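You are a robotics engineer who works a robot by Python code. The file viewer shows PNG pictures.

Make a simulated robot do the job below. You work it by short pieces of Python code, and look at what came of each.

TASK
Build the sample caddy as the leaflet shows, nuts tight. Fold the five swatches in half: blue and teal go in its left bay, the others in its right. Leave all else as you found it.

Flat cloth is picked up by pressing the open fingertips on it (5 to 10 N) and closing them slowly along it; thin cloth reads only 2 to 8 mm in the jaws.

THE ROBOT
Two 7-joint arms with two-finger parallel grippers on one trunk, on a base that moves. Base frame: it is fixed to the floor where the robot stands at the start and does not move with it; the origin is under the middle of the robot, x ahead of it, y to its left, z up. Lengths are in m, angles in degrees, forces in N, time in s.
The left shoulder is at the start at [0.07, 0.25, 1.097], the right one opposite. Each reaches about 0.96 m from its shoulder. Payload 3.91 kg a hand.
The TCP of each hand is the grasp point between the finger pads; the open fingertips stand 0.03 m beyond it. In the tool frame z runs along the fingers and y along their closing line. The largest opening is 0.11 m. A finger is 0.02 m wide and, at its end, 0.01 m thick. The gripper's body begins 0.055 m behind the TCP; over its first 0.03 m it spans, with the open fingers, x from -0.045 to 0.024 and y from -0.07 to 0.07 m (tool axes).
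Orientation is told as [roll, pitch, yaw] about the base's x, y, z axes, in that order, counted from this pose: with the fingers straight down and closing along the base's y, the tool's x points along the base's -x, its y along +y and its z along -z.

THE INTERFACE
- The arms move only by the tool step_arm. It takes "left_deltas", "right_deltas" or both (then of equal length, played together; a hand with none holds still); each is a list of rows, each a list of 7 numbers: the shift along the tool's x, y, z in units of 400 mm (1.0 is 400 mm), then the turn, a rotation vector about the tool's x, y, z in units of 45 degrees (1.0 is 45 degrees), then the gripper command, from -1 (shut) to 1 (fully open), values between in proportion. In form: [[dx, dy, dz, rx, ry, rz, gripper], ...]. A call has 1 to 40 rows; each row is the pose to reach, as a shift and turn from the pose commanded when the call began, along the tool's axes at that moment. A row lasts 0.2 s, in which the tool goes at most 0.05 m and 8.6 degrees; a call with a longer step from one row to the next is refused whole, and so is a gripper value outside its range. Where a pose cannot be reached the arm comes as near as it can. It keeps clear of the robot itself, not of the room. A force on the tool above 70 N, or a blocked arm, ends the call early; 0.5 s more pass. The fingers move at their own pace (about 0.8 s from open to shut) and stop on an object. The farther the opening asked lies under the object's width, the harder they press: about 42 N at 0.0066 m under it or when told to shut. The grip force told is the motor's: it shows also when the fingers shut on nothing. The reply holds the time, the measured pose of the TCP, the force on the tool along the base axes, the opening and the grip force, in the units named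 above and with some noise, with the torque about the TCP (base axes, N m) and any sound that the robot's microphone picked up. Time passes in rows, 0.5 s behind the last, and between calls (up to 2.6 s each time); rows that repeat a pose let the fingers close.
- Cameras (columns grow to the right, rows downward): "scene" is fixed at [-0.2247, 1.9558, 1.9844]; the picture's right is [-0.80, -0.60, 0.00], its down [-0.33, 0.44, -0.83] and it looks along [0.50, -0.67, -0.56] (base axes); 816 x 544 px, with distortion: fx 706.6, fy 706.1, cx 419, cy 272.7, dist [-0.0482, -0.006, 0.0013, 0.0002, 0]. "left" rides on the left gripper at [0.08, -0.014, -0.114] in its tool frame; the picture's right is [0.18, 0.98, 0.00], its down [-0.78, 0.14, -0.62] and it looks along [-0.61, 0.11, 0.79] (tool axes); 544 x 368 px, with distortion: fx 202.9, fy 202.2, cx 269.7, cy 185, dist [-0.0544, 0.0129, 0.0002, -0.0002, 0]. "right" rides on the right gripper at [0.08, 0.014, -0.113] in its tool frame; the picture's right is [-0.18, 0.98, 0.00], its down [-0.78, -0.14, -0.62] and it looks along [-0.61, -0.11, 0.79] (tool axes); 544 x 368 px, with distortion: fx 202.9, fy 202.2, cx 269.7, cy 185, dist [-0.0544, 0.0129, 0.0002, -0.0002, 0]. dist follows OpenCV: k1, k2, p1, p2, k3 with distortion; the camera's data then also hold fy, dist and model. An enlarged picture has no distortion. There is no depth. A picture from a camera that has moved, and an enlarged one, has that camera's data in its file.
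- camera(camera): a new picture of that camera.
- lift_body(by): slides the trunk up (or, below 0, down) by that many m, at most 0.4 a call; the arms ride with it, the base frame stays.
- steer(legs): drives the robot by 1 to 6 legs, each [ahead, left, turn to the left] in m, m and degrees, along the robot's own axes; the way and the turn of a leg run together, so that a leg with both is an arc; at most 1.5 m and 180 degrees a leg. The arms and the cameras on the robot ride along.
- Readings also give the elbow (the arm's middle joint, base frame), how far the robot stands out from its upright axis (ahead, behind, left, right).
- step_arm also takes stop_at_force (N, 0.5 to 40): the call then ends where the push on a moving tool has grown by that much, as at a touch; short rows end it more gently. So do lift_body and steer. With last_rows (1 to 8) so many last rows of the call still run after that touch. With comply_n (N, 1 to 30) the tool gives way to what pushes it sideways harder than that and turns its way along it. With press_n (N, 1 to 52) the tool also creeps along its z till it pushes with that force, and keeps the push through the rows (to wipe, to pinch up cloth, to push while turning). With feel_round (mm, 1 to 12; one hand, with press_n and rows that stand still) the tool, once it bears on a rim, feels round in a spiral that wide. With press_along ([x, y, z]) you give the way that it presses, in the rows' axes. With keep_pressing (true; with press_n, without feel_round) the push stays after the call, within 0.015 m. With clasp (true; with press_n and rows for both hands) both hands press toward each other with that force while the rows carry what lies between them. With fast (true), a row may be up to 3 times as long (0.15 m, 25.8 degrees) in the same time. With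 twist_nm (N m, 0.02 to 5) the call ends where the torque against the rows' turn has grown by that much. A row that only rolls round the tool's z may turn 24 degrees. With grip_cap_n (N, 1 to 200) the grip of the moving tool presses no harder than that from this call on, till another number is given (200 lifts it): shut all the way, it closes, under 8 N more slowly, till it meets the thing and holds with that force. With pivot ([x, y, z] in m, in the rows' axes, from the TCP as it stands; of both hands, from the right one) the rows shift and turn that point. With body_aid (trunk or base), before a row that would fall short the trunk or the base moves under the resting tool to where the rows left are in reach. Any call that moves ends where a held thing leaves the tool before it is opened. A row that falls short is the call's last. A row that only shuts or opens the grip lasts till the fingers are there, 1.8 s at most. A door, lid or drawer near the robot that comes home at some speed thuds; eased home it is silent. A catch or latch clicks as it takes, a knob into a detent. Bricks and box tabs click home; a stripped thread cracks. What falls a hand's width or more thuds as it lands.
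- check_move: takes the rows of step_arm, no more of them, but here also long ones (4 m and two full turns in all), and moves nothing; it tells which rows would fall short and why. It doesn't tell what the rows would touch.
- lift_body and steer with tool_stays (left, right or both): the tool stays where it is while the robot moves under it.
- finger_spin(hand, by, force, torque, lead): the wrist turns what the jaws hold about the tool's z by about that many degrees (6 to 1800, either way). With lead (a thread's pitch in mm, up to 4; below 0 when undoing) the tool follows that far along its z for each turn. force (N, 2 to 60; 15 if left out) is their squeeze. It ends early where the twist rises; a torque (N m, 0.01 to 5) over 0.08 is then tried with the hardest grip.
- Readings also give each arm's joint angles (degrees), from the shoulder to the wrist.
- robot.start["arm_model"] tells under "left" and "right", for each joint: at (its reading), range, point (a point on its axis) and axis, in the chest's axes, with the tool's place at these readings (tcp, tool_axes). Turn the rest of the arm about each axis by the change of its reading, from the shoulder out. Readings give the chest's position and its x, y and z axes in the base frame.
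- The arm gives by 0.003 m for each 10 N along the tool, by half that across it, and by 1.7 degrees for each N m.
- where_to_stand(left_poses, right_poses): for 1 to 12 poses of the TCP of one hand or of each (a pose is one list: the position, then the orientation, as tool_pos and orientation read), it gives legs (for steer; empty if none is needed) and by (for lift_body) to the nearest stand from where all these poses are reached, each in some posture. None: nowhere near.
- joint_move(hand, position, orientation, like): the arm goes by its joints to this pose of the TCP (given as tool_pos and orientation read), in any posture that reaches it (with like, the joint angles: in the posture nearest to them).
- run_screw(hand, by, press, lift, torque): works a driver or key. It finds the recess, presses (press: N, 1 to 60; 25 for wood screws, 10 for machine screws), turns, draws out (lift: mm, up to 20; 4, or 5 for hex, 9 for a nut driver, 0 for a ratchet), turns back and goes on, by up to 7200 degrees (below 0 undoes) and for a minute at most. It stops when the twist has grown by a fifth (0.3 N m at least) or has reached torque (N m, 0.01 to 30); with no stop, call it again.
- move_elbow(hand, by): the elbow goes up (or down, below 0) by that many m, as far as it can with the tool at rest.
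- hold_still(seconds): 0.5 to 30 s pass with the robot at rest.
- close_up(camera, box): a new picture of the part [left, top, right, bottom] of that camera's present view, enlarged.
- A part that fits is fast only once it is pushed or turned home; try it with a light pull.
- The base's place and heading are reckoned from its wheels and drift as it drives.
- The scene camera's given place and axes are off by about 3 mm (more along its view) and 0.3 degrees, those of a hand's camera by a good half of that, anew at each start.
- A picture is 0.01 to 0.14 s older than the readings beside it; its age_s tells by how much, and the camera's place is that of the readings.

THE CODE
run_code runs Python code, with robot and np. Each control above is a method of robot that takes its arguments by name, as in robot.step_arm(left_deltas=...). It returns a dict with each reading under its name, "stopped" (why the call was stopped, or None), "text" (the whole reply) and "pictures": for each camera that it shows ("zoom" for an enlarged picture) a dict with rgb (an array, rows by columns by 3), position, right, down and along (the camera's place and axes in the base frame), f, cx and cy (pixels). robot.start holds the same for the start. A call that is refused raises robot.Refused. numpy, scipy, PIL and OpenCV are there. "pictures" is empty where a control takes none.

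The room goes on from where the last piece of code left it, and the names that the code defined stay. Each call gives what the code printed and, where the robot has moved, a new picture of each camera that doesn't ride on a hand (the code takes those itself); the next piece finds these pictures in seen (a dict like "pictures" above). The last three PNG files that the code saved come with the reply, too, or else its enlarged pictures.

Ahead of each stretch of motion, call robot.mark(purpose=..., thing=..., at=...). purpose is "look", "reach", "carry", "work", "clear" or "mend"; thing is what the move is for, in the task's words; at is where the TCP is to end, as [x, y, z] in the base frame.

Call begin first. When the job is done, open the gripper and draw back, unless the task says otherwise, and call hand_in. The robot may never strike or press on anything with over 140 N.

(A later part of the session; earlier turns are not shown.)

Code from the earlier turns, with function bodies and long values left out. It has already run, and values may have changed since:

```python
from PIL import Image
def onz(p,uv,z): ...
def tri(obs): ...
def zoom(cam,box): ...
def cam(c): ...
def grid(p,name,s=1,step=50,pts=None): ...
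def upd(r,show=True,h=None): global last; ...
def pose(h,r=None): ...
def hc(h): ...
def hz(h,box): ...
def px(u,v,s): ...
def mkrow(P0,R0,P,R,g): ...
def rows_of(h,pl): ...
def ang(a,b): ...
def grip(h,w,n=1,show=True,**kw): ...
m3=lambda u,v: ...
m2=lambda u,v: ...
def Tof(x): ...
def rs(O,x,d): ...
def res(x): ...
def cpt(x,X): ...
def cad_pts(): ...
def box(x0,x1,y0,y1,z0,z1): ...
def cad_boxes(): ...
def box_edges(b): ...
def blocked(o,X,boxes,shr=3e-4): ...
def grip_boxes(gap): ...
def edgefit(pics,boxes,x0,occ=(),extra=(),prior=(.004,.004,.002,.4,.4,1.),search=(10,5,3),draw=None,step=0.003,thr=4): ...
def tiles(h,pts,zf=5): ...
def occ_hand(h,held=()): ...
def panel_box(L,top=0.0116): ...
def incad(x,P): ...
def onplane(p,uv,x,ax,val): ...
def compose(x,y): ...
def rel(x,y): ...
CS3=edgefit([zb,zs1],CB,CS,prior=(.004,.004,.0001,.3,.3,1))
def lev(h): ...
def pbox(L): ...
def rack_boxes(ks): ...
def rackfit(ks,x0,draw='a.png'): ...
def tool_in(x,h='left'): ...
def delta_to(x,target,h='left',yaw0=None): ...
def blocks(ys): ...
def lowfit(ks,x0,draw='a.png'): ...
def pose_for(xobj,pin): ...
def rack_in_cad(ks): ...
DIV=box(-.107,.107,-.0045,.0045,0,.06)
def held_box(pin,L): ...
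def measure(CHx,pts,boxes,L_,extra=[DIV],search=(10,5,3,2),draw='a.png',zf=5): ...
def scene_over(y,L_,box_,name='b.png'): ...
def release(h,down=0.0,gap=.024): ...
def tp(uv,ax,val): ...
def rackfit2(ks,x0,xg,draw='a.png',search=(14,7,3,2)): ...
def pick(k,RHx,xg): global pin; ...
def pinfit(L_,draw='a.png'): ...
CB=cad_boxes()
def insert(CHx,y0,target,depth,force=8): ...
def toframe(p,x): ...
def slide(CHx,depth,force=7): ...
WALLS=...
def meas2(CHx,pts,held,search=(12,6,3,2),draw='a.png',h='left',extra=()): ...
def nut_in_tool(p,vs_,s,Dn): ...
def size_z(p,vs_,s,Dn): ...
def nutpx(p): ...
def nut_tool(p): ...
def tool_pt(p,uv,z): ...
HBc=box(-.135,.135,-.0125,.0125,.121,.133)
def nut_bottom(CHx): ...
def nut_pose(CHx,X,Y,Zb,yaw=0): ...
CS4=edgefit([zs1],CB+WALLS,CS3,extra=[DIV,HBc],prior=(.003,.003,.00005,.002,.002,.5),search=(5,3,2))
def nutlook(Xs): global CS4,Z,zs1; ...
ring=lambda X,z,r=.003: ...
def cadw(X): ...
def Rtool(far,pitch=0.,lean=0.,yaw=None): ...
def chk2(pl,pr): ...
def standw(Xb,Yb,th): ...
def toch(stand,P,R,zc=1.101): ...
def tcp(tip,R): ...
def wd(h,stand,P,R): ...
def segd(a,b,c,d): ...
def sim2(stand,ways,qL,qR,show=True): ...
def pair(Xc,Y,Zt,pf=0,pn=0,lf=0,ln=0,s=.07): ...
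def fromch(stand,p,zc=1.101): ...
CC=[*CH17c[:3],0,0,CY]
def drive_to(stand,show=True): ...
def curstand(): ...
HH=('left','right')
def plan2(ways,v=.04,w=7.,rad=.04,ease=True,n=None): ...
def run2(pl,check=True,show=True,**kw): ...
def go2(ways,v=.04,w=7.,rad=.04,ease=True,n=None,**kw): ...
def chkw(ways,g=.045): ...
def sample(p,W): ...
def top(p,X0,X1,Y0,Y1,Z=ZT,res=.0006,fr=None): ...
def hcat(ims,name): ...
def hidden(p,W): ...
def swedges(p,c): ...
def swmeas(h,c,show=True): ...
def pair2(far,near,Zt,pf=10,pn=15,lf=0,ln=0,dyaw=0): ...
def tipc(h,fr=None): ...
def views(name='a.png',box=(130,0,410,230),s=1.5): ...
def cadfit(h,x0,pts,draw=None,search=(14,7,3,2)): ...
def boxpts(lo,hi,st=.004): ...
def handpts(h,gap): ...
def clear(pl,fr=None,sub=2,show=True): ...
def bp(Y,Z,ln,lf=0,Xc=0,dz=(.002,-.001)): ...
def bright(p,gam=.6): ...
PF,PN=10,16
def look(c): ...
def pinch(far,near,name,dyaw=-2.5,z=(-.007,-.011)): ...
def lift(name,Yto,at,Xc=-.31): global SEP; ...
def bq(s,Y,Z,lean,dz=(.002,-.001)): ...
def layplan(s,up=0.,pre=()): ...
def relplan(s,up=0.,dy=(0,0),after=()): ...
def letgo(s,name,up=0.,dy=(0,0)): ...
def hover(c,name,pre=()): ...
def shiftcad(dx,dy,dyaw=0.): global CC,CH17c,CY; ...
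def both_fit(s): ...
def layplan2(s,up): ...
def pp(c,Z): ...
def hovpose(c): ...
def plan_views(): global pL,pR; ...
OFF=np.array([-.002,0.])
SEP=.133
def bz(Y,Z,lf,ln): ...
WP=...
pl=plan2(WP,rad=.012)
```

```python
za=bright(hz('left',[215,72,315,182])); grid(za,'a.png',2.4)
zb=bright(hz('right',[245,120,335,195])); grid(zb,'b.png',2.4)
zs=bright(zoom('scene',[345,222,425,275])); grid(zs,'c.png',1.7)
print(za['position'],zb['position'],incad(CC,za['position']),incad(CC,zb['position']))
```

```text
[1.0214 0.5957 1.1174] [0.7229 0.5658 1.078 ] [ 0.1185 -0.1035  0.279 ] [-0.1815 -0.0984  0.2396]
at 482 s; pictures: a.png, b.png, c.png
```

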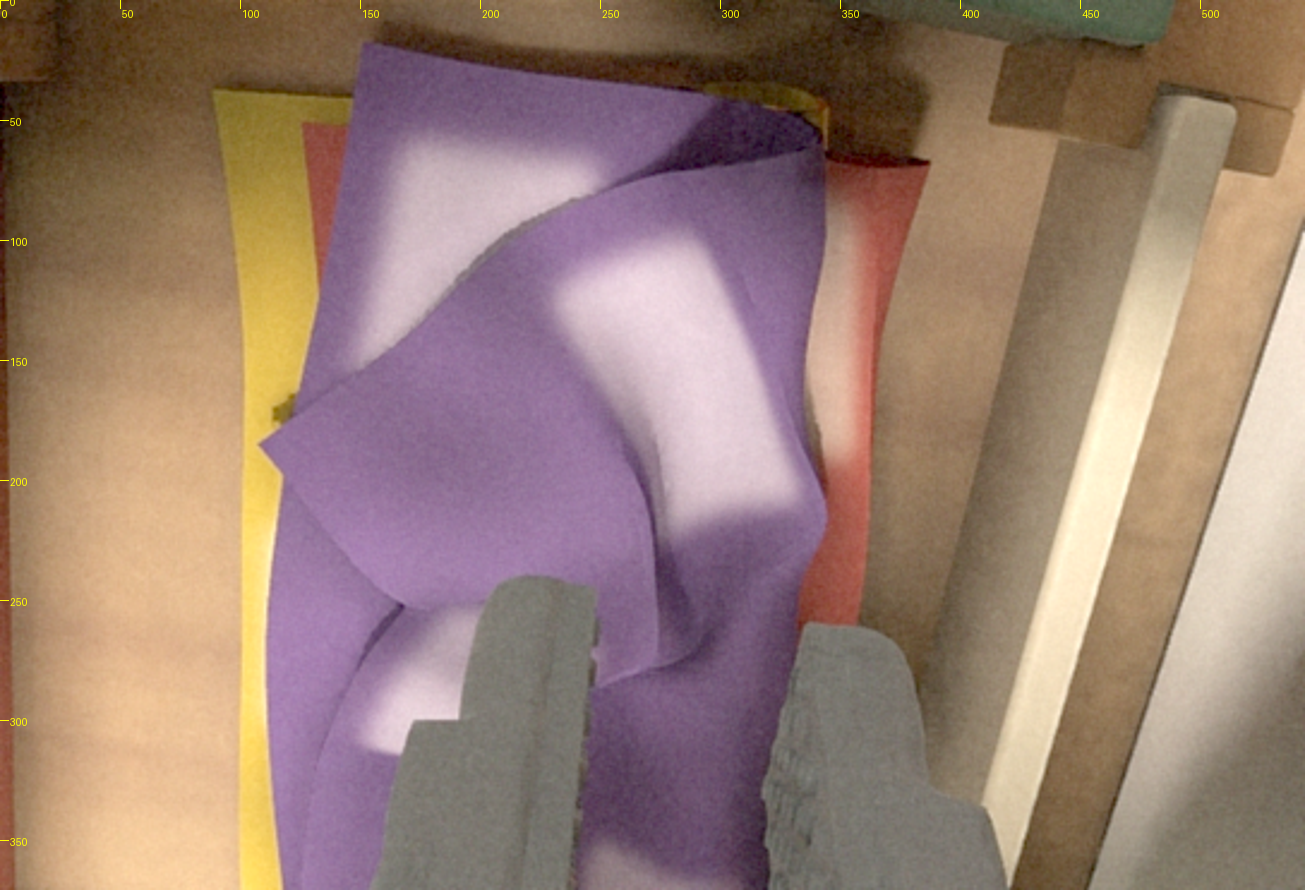

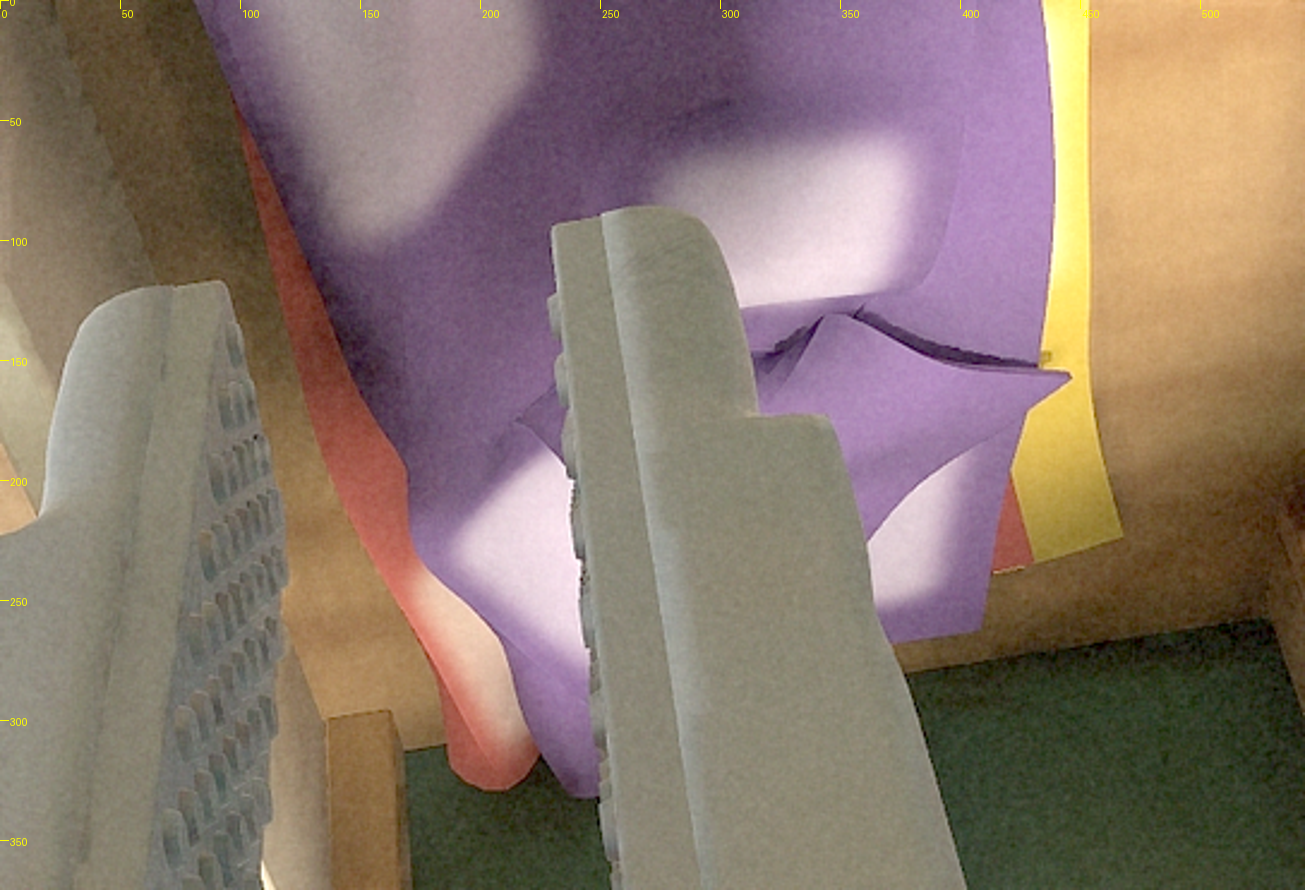

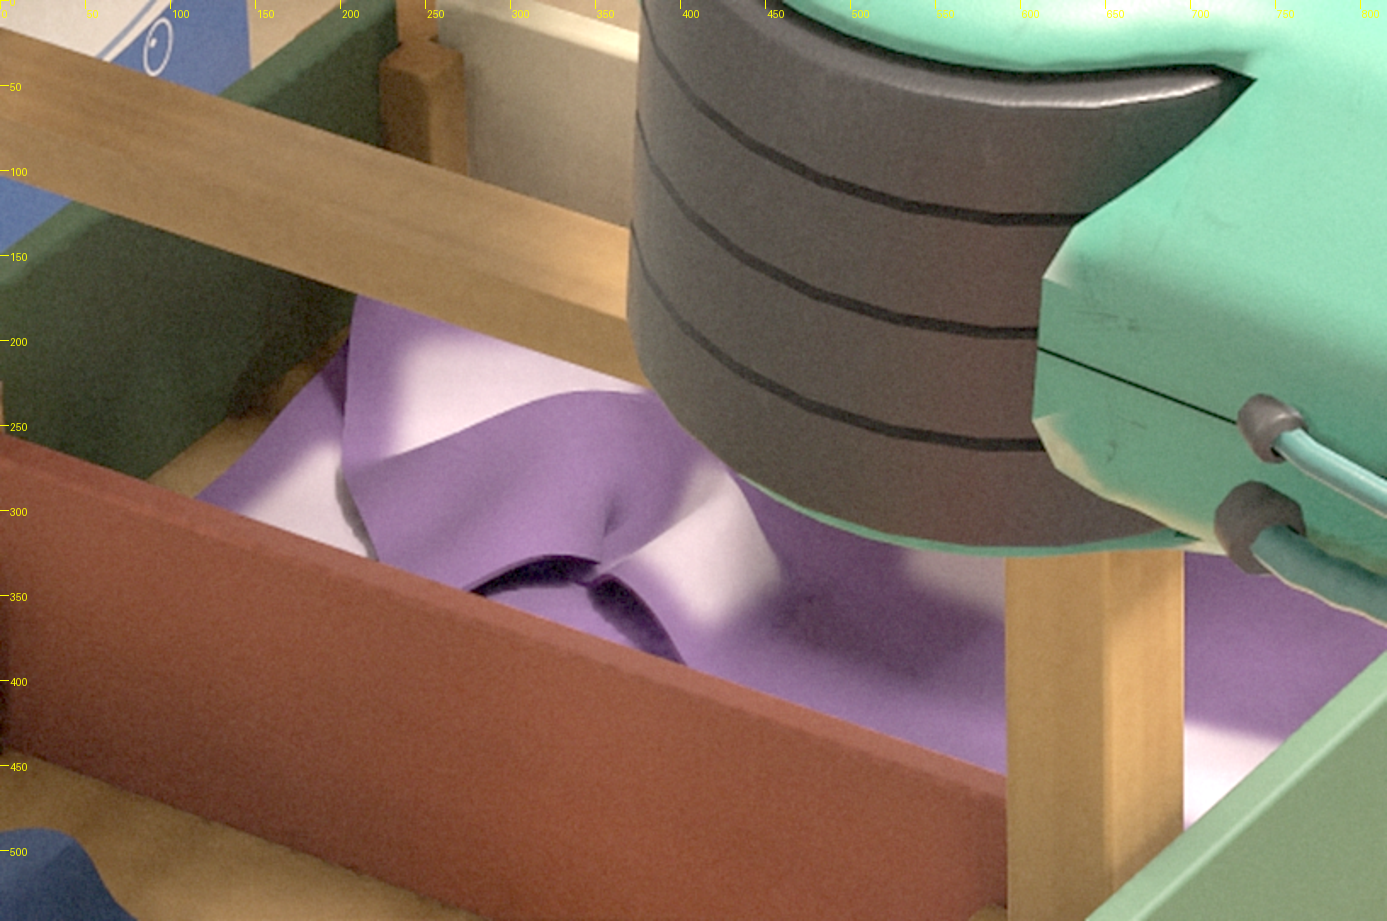

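```python
for nm,a,b in(('top corner',(260,445),(1071,377)),('lower corner',(364,43),(982,628)),('pleat',(402,605),(850,313)),('yellow corner',(214,90),(1123,536)),('fold end',(822,148),(580,797)),('red fold end',(930,162),(490,790))):
    X,e=tri([(za,px(*a,2.4)),(zb,px(*b,2.4))]); print(nm,incad(CC,X),e,'left-only',incad(CC,onz(za,px(*a,2.4),X[2])))
def mp2(far,near,zf,zn,lf=8,ln=8): return pair2(far,near,(zf,zn),PF,PN,-lf,-ln)
WM=[(mp2((.064,-.086),(-.048,-.086),.07,.07),0.,.025),(mp2((.062,-.084),(-.045,-.080),.030,.024),0.,.02)]
pl=plan2(WM,rad=.02); clear(pl)
WM2=WM+[(mp2((.062,-.084),(-.045,-.080),.008,.005),0.,.02),(mp2((.108,-.074),(-.045,-.080),.008,.005),0.,.02)]
pl2=plan2(WM2,rad=0); clear(pl2); print(robot.check_move(**{h+'_deltas':rows_of(h,p) for h,p in zip(HH,pl2)})['text'])
```

```text
top corner [ 0.0541 -0.0469  0.0178] [0.0064, 0.0064] left-only [ 0.0548 -0.0533  0.0178]
lower corner [ 0.1132 -0.0567  0.0114] [0.0071, 0.0071] left-only [ 0.1136 -0.0639  0.0114]
pleat [ 0.0334 -0.0738  0.0212] [0.0044, 0.0044] left-only [ 0.0337 -0.0782  0.0212]
yellow corner [ 0.1028 -0.0346  0.0057] [0.0067, 0.0067] left-only [ 0.1033 -0.0414  0.0057]
fold end [ 0.1122 -0.1219  0.0346] [0.0083, 0.0083] left-only [ 0.1124 -0.1302  0.0346]
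red fold end [ 0.1131 -0.1365  0.0311] [0.0094, 0.0094] left-only [ 0.1133 -0.146   0.0311]
[('r', 'handle', 23, 5), ('r', 'nutN', 25, 6), ('l', 'handle', 26, 6), ('r', 'post13', 28, 6), ('l', 'leaflet', 35, 0), ('r', 'wall1', 37, 6), ('l', 'wall1', 44, 6)]
[('l', 'wall2', 13, 9), ('l', 'post26', 18, 9), ('l', 'handle', 20, 9), ('l', 'nutF', 21, 9), ('r', 'wall1', 23, 6), ('r', 'handle', 23, 4), ('r', 'nutN', 25, 4)]
every row is in reach
at 482 s; pictures: scene
```

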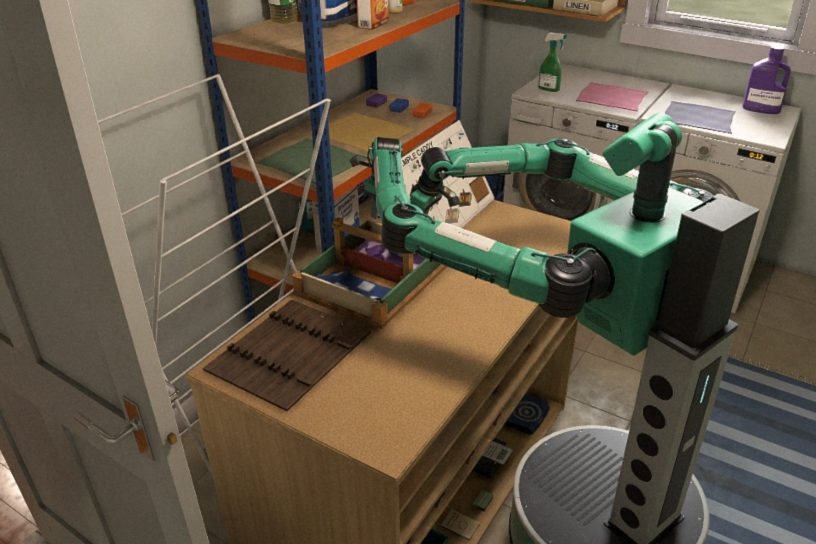

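```python
WM=[(mp2((.064,-.082),(-.048,-.082),.07,.07,6,6),0.,.025),(mp2((.061,-.075),(-.047,-.076),.026,.020,6,6),0.,.018)]
pl=plan2(WM,rad=.02); clear(pl)
robot.mark(purpose='mend',thing='purple swatch',at=pl[0][-1][0].tolist())
run2(pl)
rows=[[0,0,0,0,0,0,-1]]*7
r=robot.step_arm(left_deltas=rows,right_deltas=rows,press_n=3); upd(r)
print(tipc('left'),tipc('right'))
views('a.png',(150,40,390,230),1.6)
```

```text
[('l', 'handle', 15, 6), ('r', 'handle', 17, 6), ('r', 'nutN', 18, 6), ('r', 'post13', 20, 6), ('l', 'leaflet', 36, 0), ('r', 'wall1', 39, 6), ('l', 'nutF', 39, 5)]
left pos [0.9559, 0.6136, 0.894] ori [-5.9, 10.0, -174.2] F [-0.6, 0.4, 0.1] M [-0.05, -0.07, -0.01] gap 0.0 gf 31.1 q [92.4, 31.1, -95.4, 66.3, 80.9, -85.6, -124.8] elb [0.645, 0.8439, 1.1111]
right pos [0.8469, 0.5992, 0.8877] ori [5.9, -16.0, 5.4] F [0.5, -0.2, 0.3] M [0.02, 0.08, 0.04] gap 0.0 gf 31.9 q [87.9, -14.0, -89.7, 53.0, -100.9, 73.5, -131.0] elb [0.5451, 0.2791, 1.0842]
t 484.4 stopped None {"left joints allow a turn about the tool's z of": [40.0, -300.0], "right joints allow a turn about the tool's z of": [100.0, -30.0]}
left pos [0.9568, 0.6148, 0.8858] ori [-5.9, 10.0, -174.2] F [-0.4, 0.0, 0.3] M [-0.01, -0.04, 0.0] gap 0.0 gf 30.9 q [91.7, 31.1, -95.4, 66.0, 80.6, -85.0, -124.9] elb [0.6449, 0.844, 1.1068]
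right pos [0.8484, 0.5997, 0.8815] ori [5.9, -16.0, 5.5] F [0.2, 0.0, 0.4] M [0.01, 0.04, 0.01] gap 0.0 gf 31.8 q [87.4, -14.3, -90.0, 52.3, -101.0, 73.0, -131.4] elb [0.5451, 0.2809, 1.081]
t 486.3 stopped None {'left_mean force': [-0.56, 0.23, 0.12], 'right_mean force': [0.28, -0.19, 0.39], "left joints allow a turn about the tool's z of": [40.0, -300.0], "right joints allow a turn about the tool's z of": [100.0, -30.0]}
[ 0.0617 -0.074   0.018 ] [-0.0446 -0.0765  0.0144]
at 486 s; pictures: scene, a.png
```

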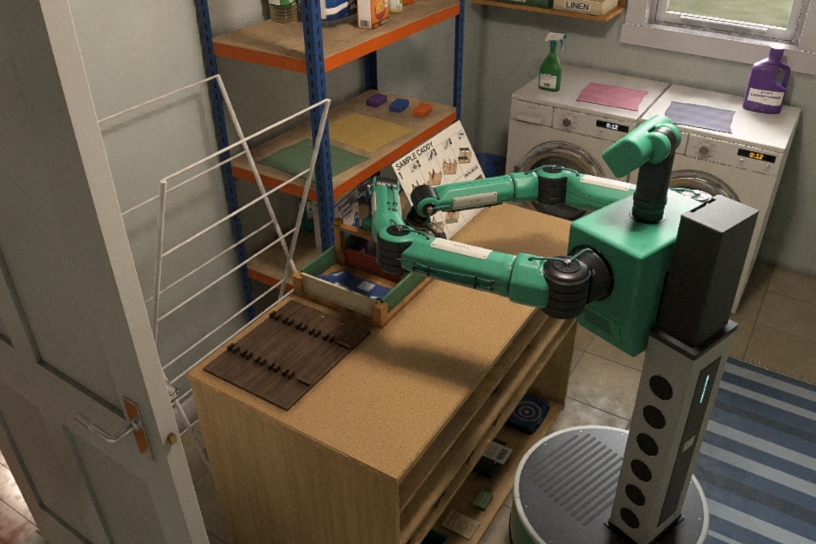

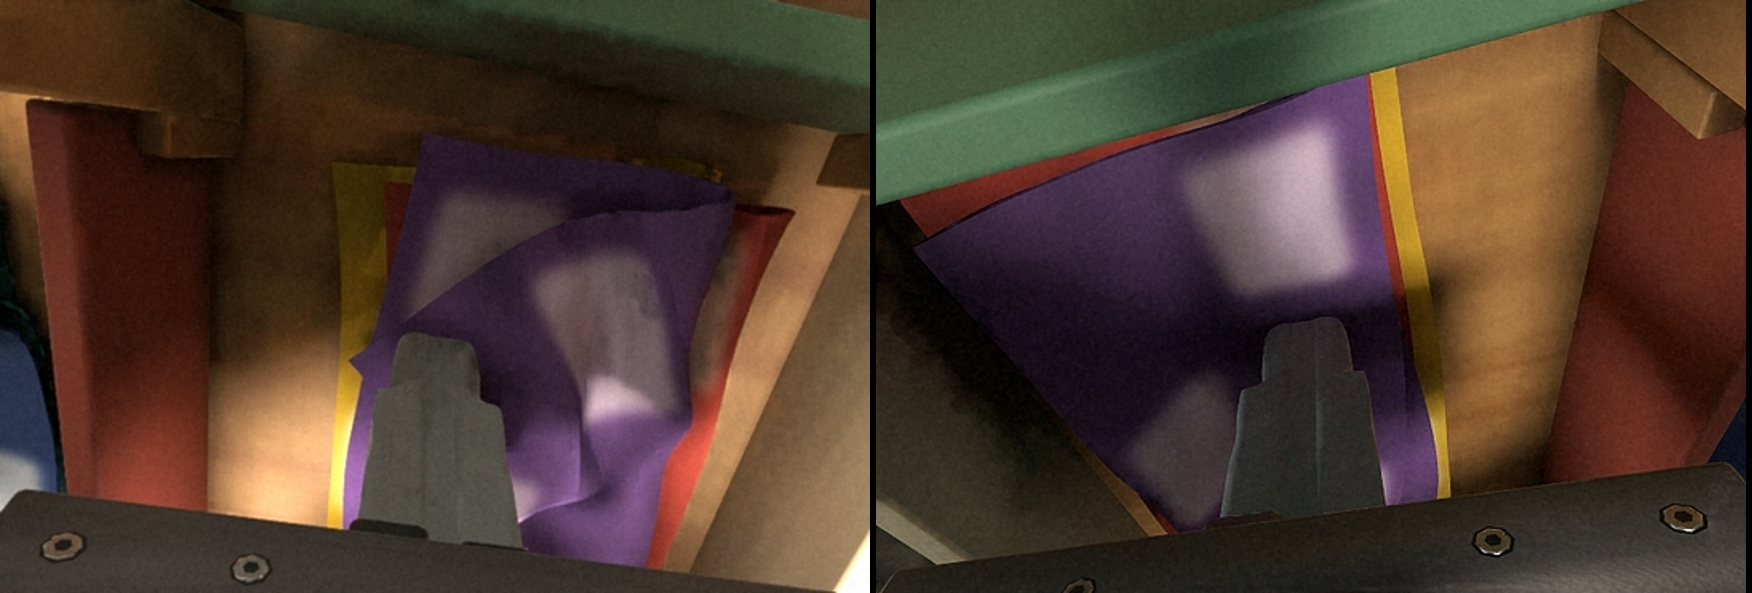

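```python
rows=[[0,0,0,0,0,0,-1]]*9
r=robot.step_arm(left_deltas=rows,right_deltas=rows,press_n=3.5); upd(r)
print(tipc('left'),tipc('right'))
views('a.png',(150,40,390,230),1.5)
```

```text
left pos [0.9583, 0.6154, 0.8788] ori [-5.9, 10.0, -174.2] F [-1.7, 0.6, 3.5] M [0.0, -0.04, 0.0] gap 0.0 gf 30.7 q [91.0, 30.8, -95.4, 65.3, 80.3, -84.5, -125.2] elb [0.6451, 0.8431, 1.1018]
right pos [0.85, 0.6007, 0.8749] ori [5.9, -16.0, 5.5] F [0.0, 0.2, 3.2] M [0.03, 0.07, 0.03] gap 0.0 gf 31.1 q [86.9, -14.8, -90.3, 51.2, -101.2, 72.4, -131.9] elb [0.5441, 0.285, 1.077]
t 488.4 stopped None {'left_mean force': [-0.87, 0.37, 1.45], 'right_mean force': [0.01, -0.22, 1.5], "left joints allow a turn about the tool's z of": [40.0, -300.0], "right joints allow a turn about the tool's z of": [100.0, -30.0]}
[ 0.0633 -0.0736  0.011 ] [-0.0429 -0.0757  0.0078]
at 488 s; pictures: scene, a.png
```

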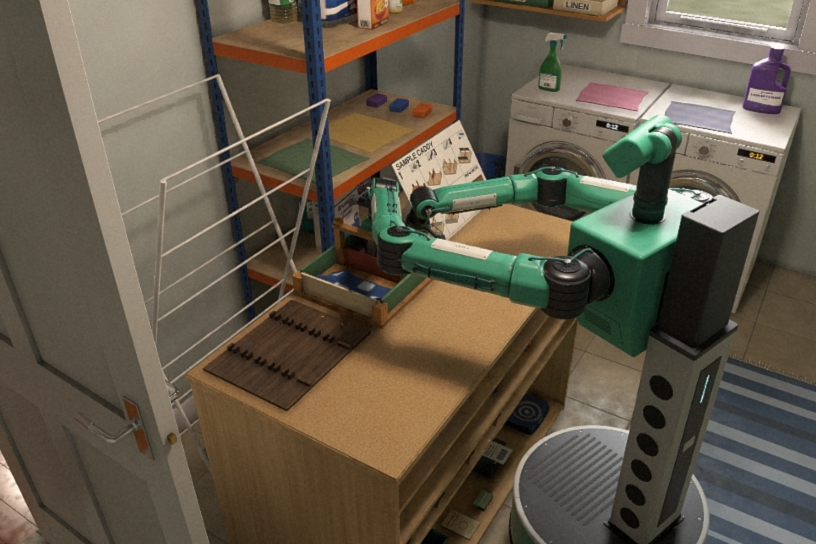

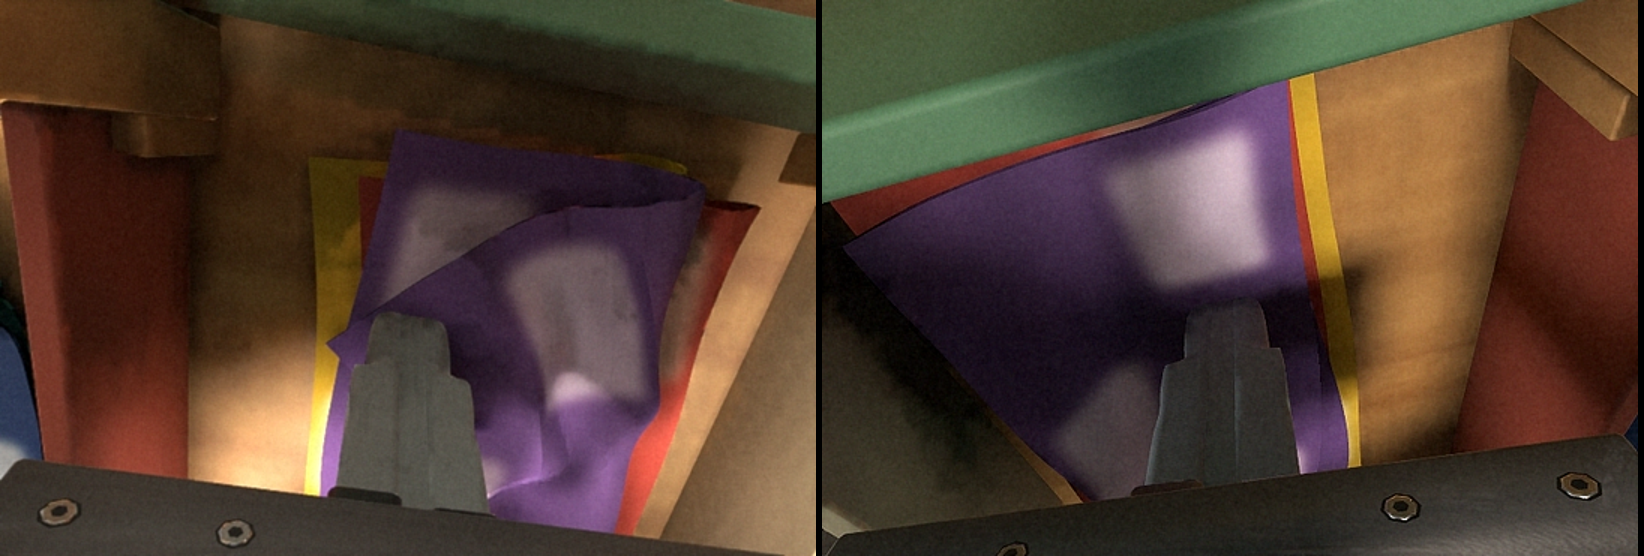

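```python
def wipe(dX,dY,n,F):
    P,R=pose('left'); D_=cadw([dX,dY,0])-cadw([0,0,0])
    robot.mark(purpose='mend',thing='purple swatch',at=(P+D_).tolist())
    rows=[mkrow(P,R,P+D_*(i+1)/n,R,-1) for i in range(n)]
    r=robot.step_arm(left_deltas=rows,press_n=F); upd(r); print(tipc('left'),tipc('right'))
    views('a.png',(150,40,390,230),1.5); grid(bright(zoom('scene',[345,222,425,275])),'c.png',1.5)
wipe(.025,-.001,6,2.5)
```

```text
left pos [0.9831, 0.6169, 0.8797] ori [-5.8, 9.9, -174.2] F [-0.7, 0.1, 1.0] M [0.03, 0.0, 0.01] gap 0.0 gf 30.7 q [90.6, 27.9, -94.7, 57.7, 80.5, -84.1, -129.9] elb [0.65, 0.823, 1.1]
right pos [0.8502, 0.6007, 0.8748] ori [5.9, -16.0, 5.5] F [-0.1, 0.2, 3.5] M [0.02, 0.08, 0.02] gap 0.0 gf 31.7 q [86.9, -14.8, -90.3, 51.3, -101.2, 72.5, -131.9] elb [0.5441, 0.285, 1.077]
t 490.0 stopped None {"left joints allow a turn about the tool's z of": [30.0, -310.0]}
[ 0.088  -0.0751  0.0119] [-0.0427 -0.0757  0.0077]
at 490 s; pictures: scene, a.png, c.png
```

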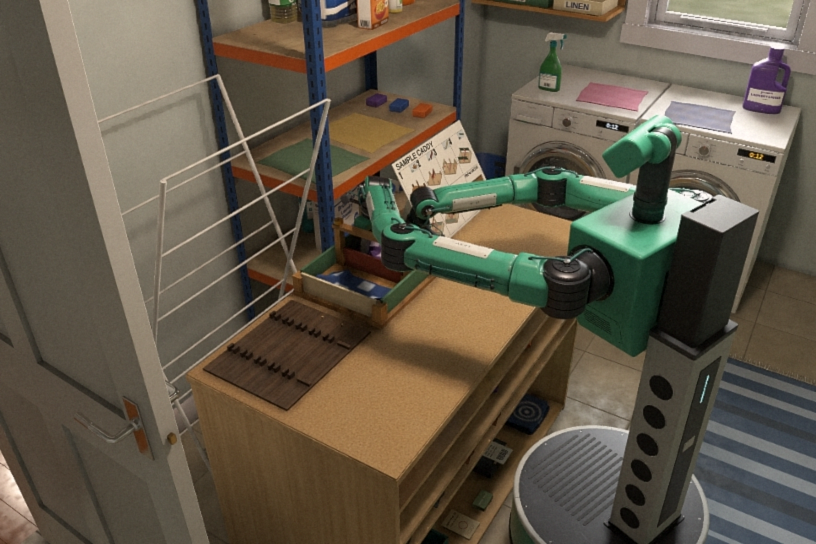

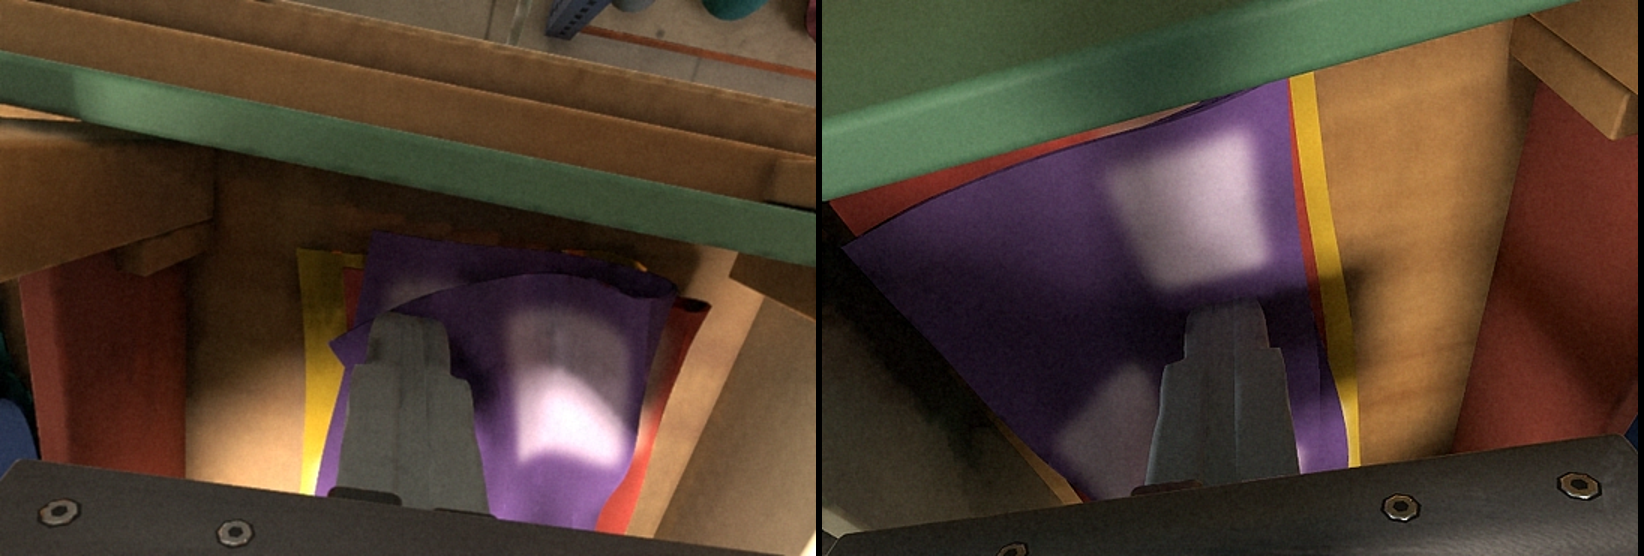

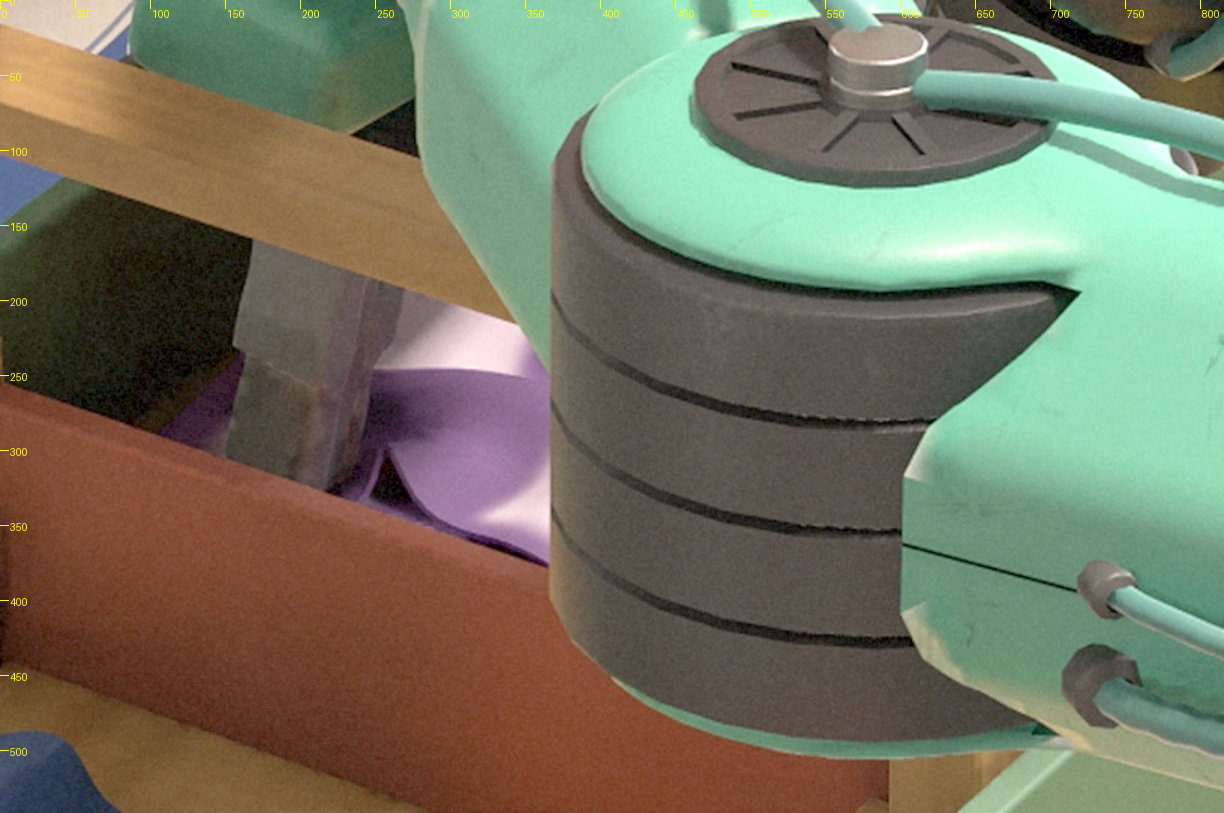

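```python
wipe(.021,-.001,5,2.5)
```

```text
left pos [1.0041, 0.6189, 0.8795] ori [-6.2, 9.6, -174.3] F [-1.2, -0.4, 1.2] M [0.03, -0.03, 0.0] gap 0.0 gf 31.0 q [90.2, 24.6, -94.2, 49.8, 80.7, -84.0, -134.6] elb [0.6541, 0.8001, 1.098]
right pos [0.8502, 0.6007, 0.8749] ori [5.9, -16.0, 5.5] F [0.0, 0.1, 3.1] M [0.04, 0.05, 0.02] gap 0.0 gf 31.8 q [86.9, -14.8, -90.3, 51.3, -101.2, 72.4, -131.8] elb [0.5441, 0.285, 1.077]
t 491.5 stopped None {"left joints allow a turn about the tool's z of": [30.0, -310.0]}
[ 0.109  -0.0753  0.0117] [-0.0427 -0.0757  0.0078]
at 492 s; pictures: scene, a.png, c.png
```

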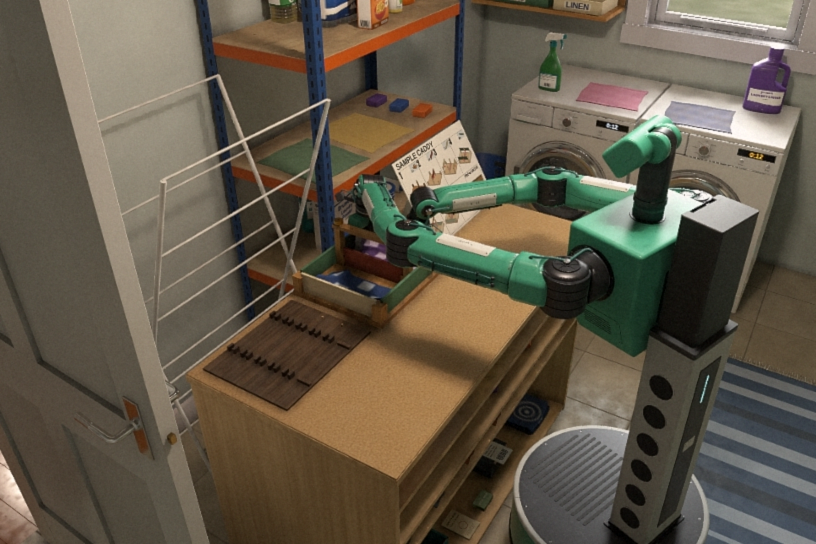

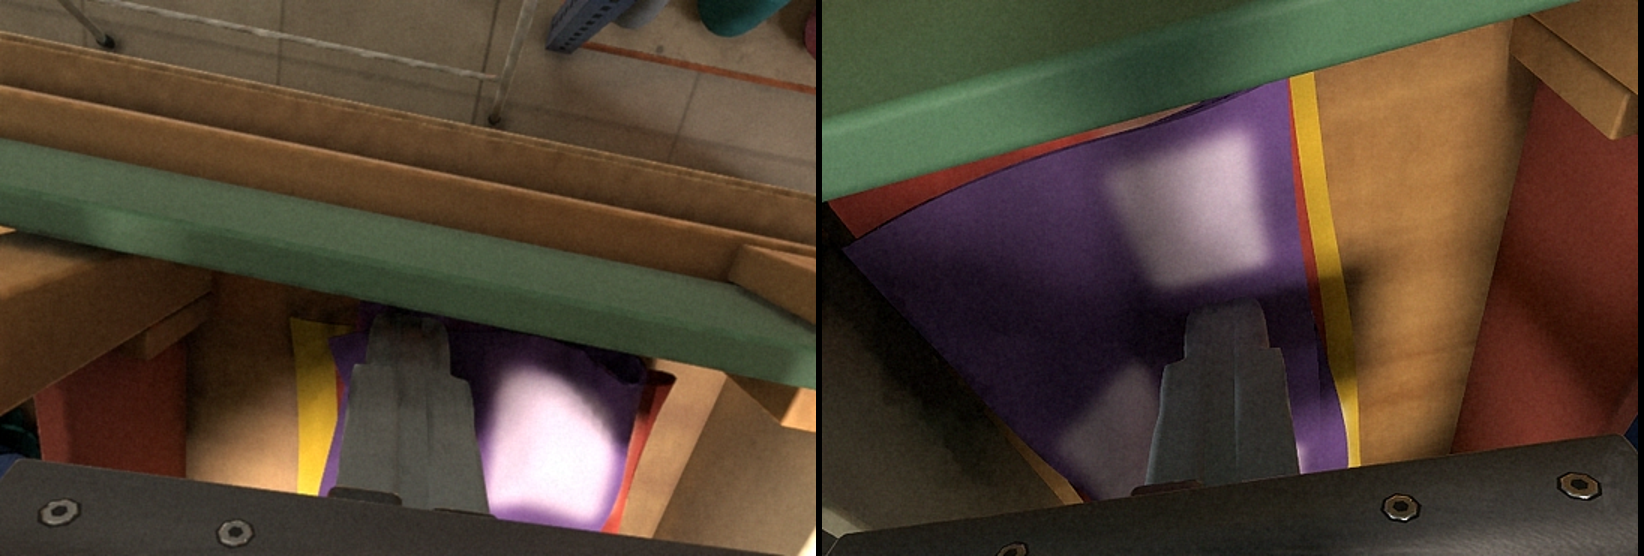

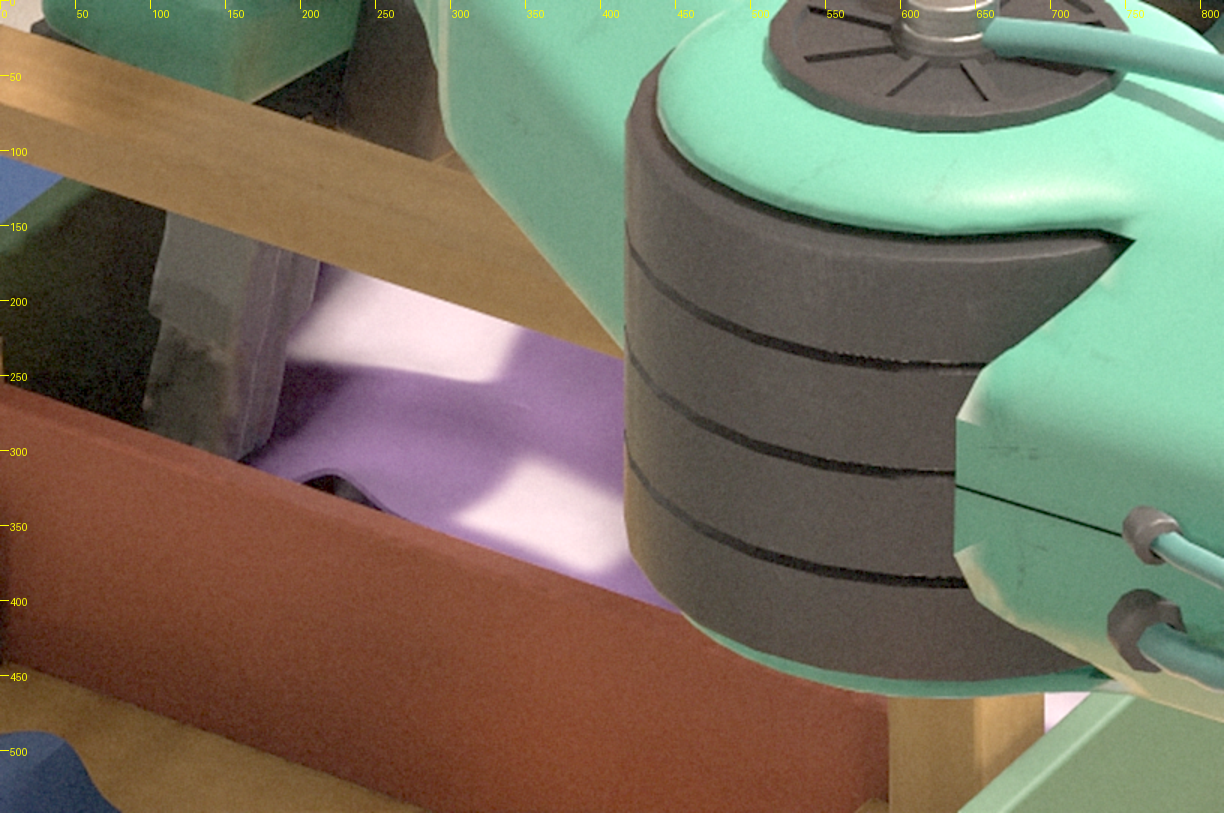

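```python
WU=[(mp2((.106,-.077),(-.046,-.078),.04,.036,6,6),None,.018),(mp2((.075,-.095),(-.06,-.095),.15,.147,0,0),.04,.035)]
pl=plan2(WU,rad=.02); clear(pl)
robot.mark(purpose='clear',thing='purple swatch',at=pl[0][-1][0].tolist()); run2(pl)
views('a.png',(150,20,390,220),1.5)
hcat([top(bright(hc(h)),-.15,.15,-.19,.02,Z=.015,res=.0004) for h in HH],'b.png')
grid(bright(hz('left',[215,72,315,182])),'c.png',2.4)
```

```text
[('l', 'wall2', 13, 0), ('l', 'nutF', 16, 2), ('l', 'handle', 16, 1), ('l', 'post26', 16, 0), ('r', 'handle', 17, 2), ('r', 'nutN', 18, 2), ('r', 'post13', 21, 0)]
left pos [0.9709, 0.5986, 1.0169] ori [-0.1, 10.4, -173.6] F [-0.5, 0.2, -0.1] M [0.0, -0.06, 0.0] gap 0.04 gf 0.1 q [100.1, 28.7, -89.9, 60.1, 86.1, -91.8, -129.5] elb [0.644, 0.8292, 1.1589]
right pos [0.8349, 0.5823, 1.0131] ori [0.5, -16.1, 6.4] F [0.3, -0.1, 0.2] M [0.02, 0.06, 0.02] gap 0.0401 gf 0.1 q [99.3, -13.0, -85.8, 55.3, -96.1, 85.1, -130.7] elb [0.54, 0.2729, 1.1592]
t 493.9 stopped None {"left joints allow a turn about the tool's z of": [30.0, -300.0], "right joints allow a turn about the tool's z of": [90.0, -30.0]}
at 494 s; pictures: scene, a.png, b.png, c.png
```

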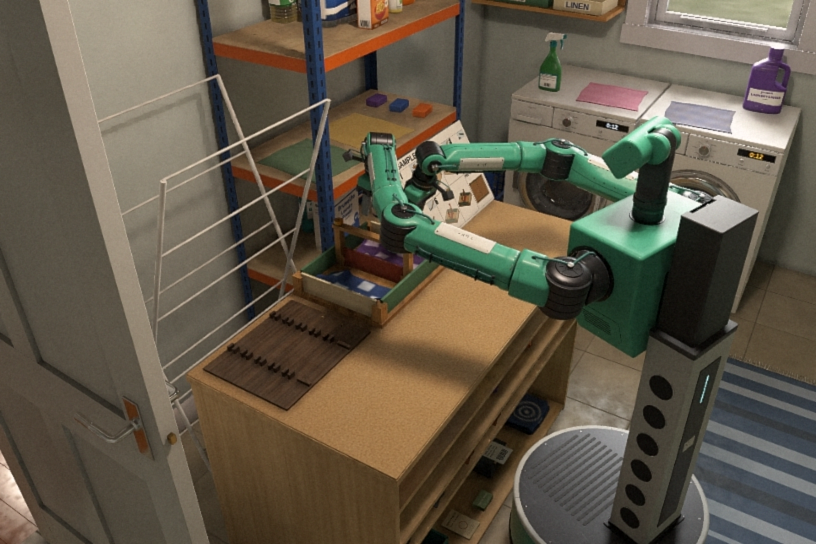

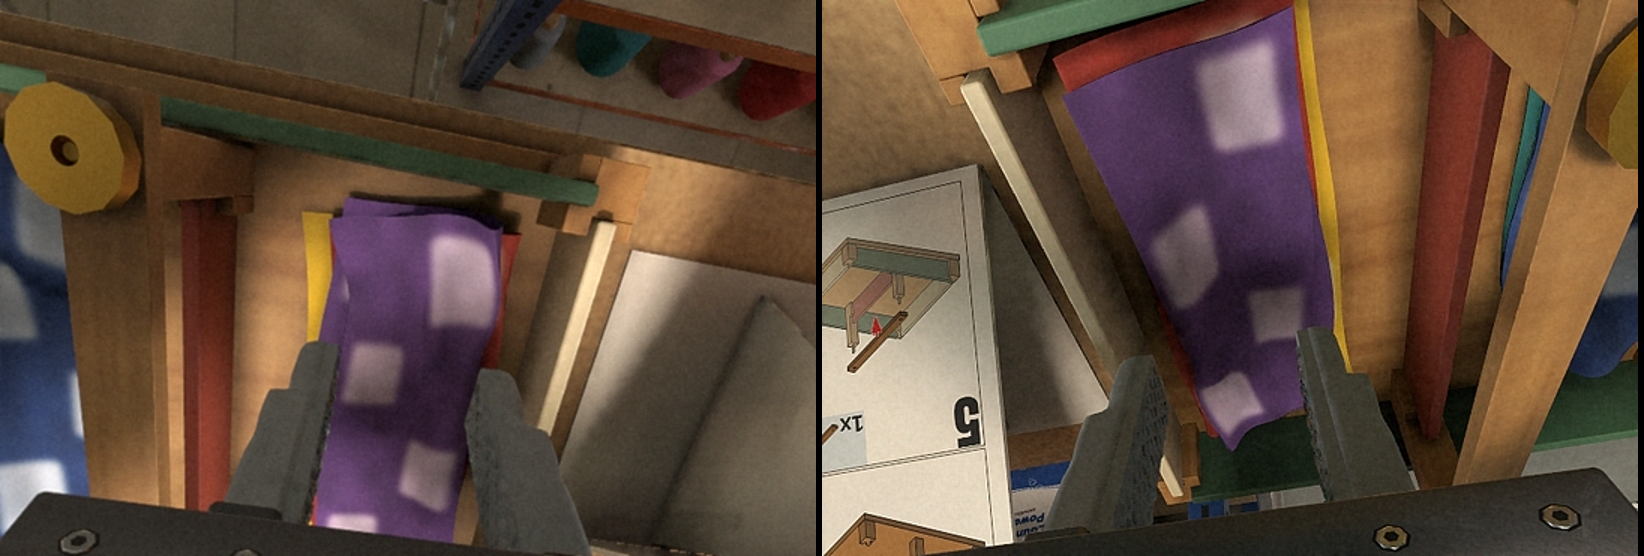

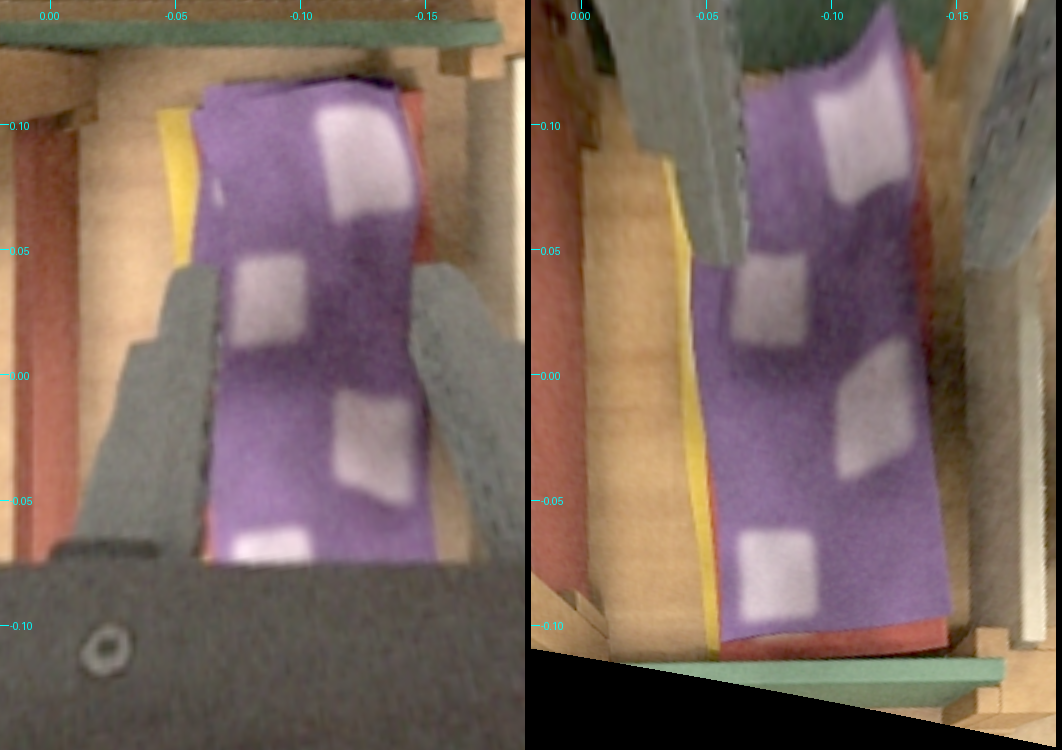

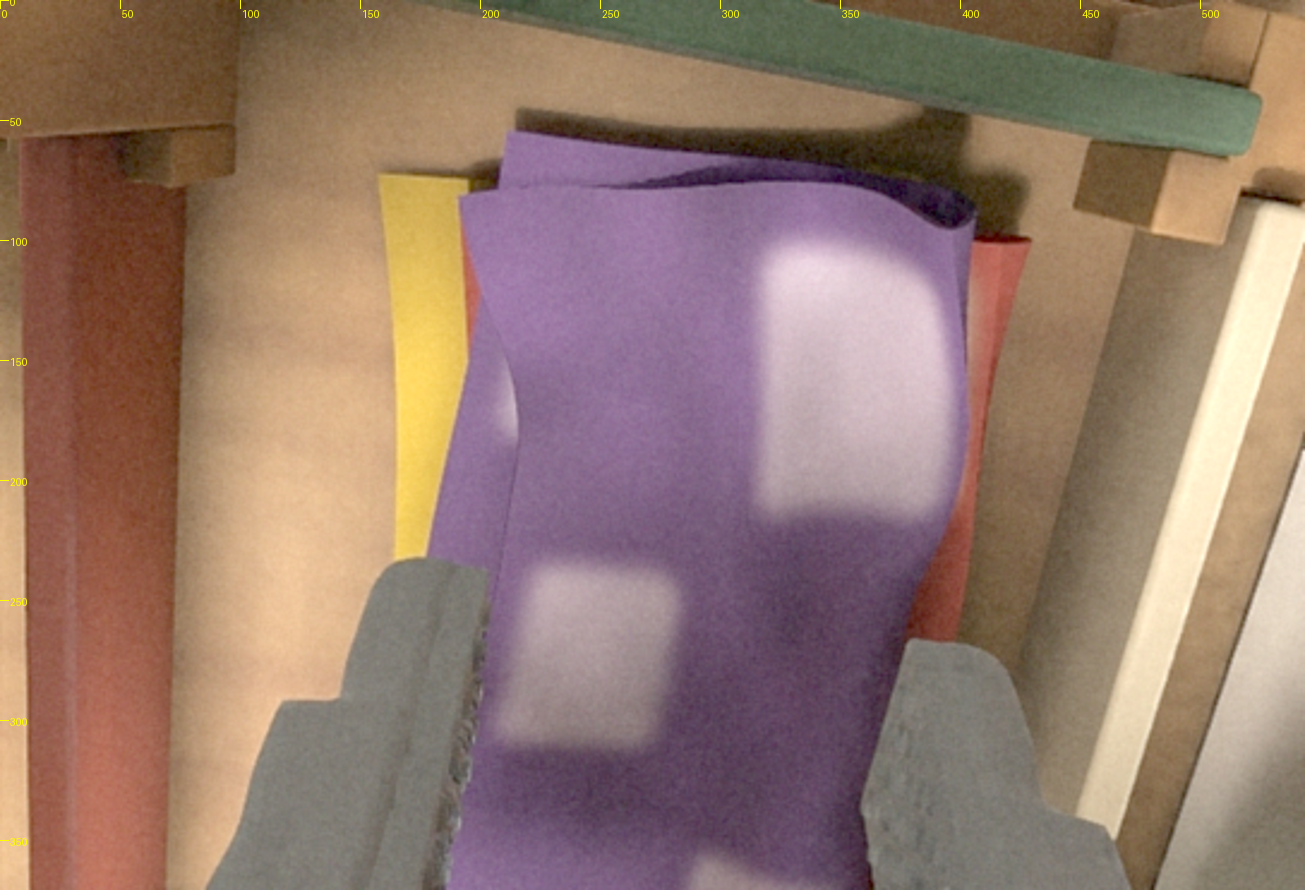

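```python
WB=[(pair2((-.16,-.11),(-.31,-.16),(.17,.17),PF,10),.09),(pair2((-.29,-.24),(-.42,-.42),(.17,.17),5,0),.11)]
pl=plan2(WB,rad=.08); clear(pl)
robot.mark(purpose='clear',thing='sample caddy',at=pl[0][-1][0].tolist()); run2(pl)
zs1=zoom('scene',[285,205,461,322]); grid(bright(zs1,.75),'a.png',1.9)
zs2=zoom('scene',[290,200,460,313]); CS5=edgefit([zs2],CB+WALLS+[DIV,HBc],CS4,prior=(.003,.003,.00005,.002,.002,.5),search=(5,3,2)); print('caddy moved',rel(CS3,CS5))
s0=robot.start['pictures']['scene']; s1=cam('scene')
hcat([Image.fromarray(s0['rgb'].astype(np.uint8)),Image.fromarray(s1['rgb'].astype(np.uint8))],'b.png')
```

```text
[('l', 'nutN', 45, 5), ('l', 'handle', 52, 2), ('r', 'nutN', 52, 0), ('r', 'handle', 54, 0), ('l', 'leaflet', 56, 0), ('l', 'nutF', 58, 0), ('l', 'post13', 62, 5)]
left pos [0.6296, 0.4107, 1.0399] ori [0.1, 4.7, -173.0] F [0.0, 0.4, -0.3] M [-0.03, 0.01, 0.01] gap 0.11 gf 0.1 q [103.2, 19.4, -83.8, 106.0, 99.7, -98.3, -72.5] elb [0.648, 0.7661, 1.1881]
right pos [0.5221, 0.2196, 1.0406] ori [-0.5, -0.2, 6.5] F [0.4, 0.0, 0.1] M [0.0, 0.05, 0.01] gap 0.11 gf 0.1 q [99.3, 51.9, -76.7, 126.4, -73.8, 102.5, -122.6] elb [0.329, -0.1009, 1.1451]
t 498.0 stopped None {"left joints allow a turn about the tool's z of": [90.0, -280.0], "right joints allow a turn about the tool's z of": [300.0, -50.0]}
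fit [ 0.905   0.6678  0.8367  0.0241 -0.2113  5.5928] n 939 med 0.51
caddy moved [-0.0003  0.0016 -0.      0.0003 -0.0009  0.0779]
at 498 s; pictures: scene, a.png, b.png
```

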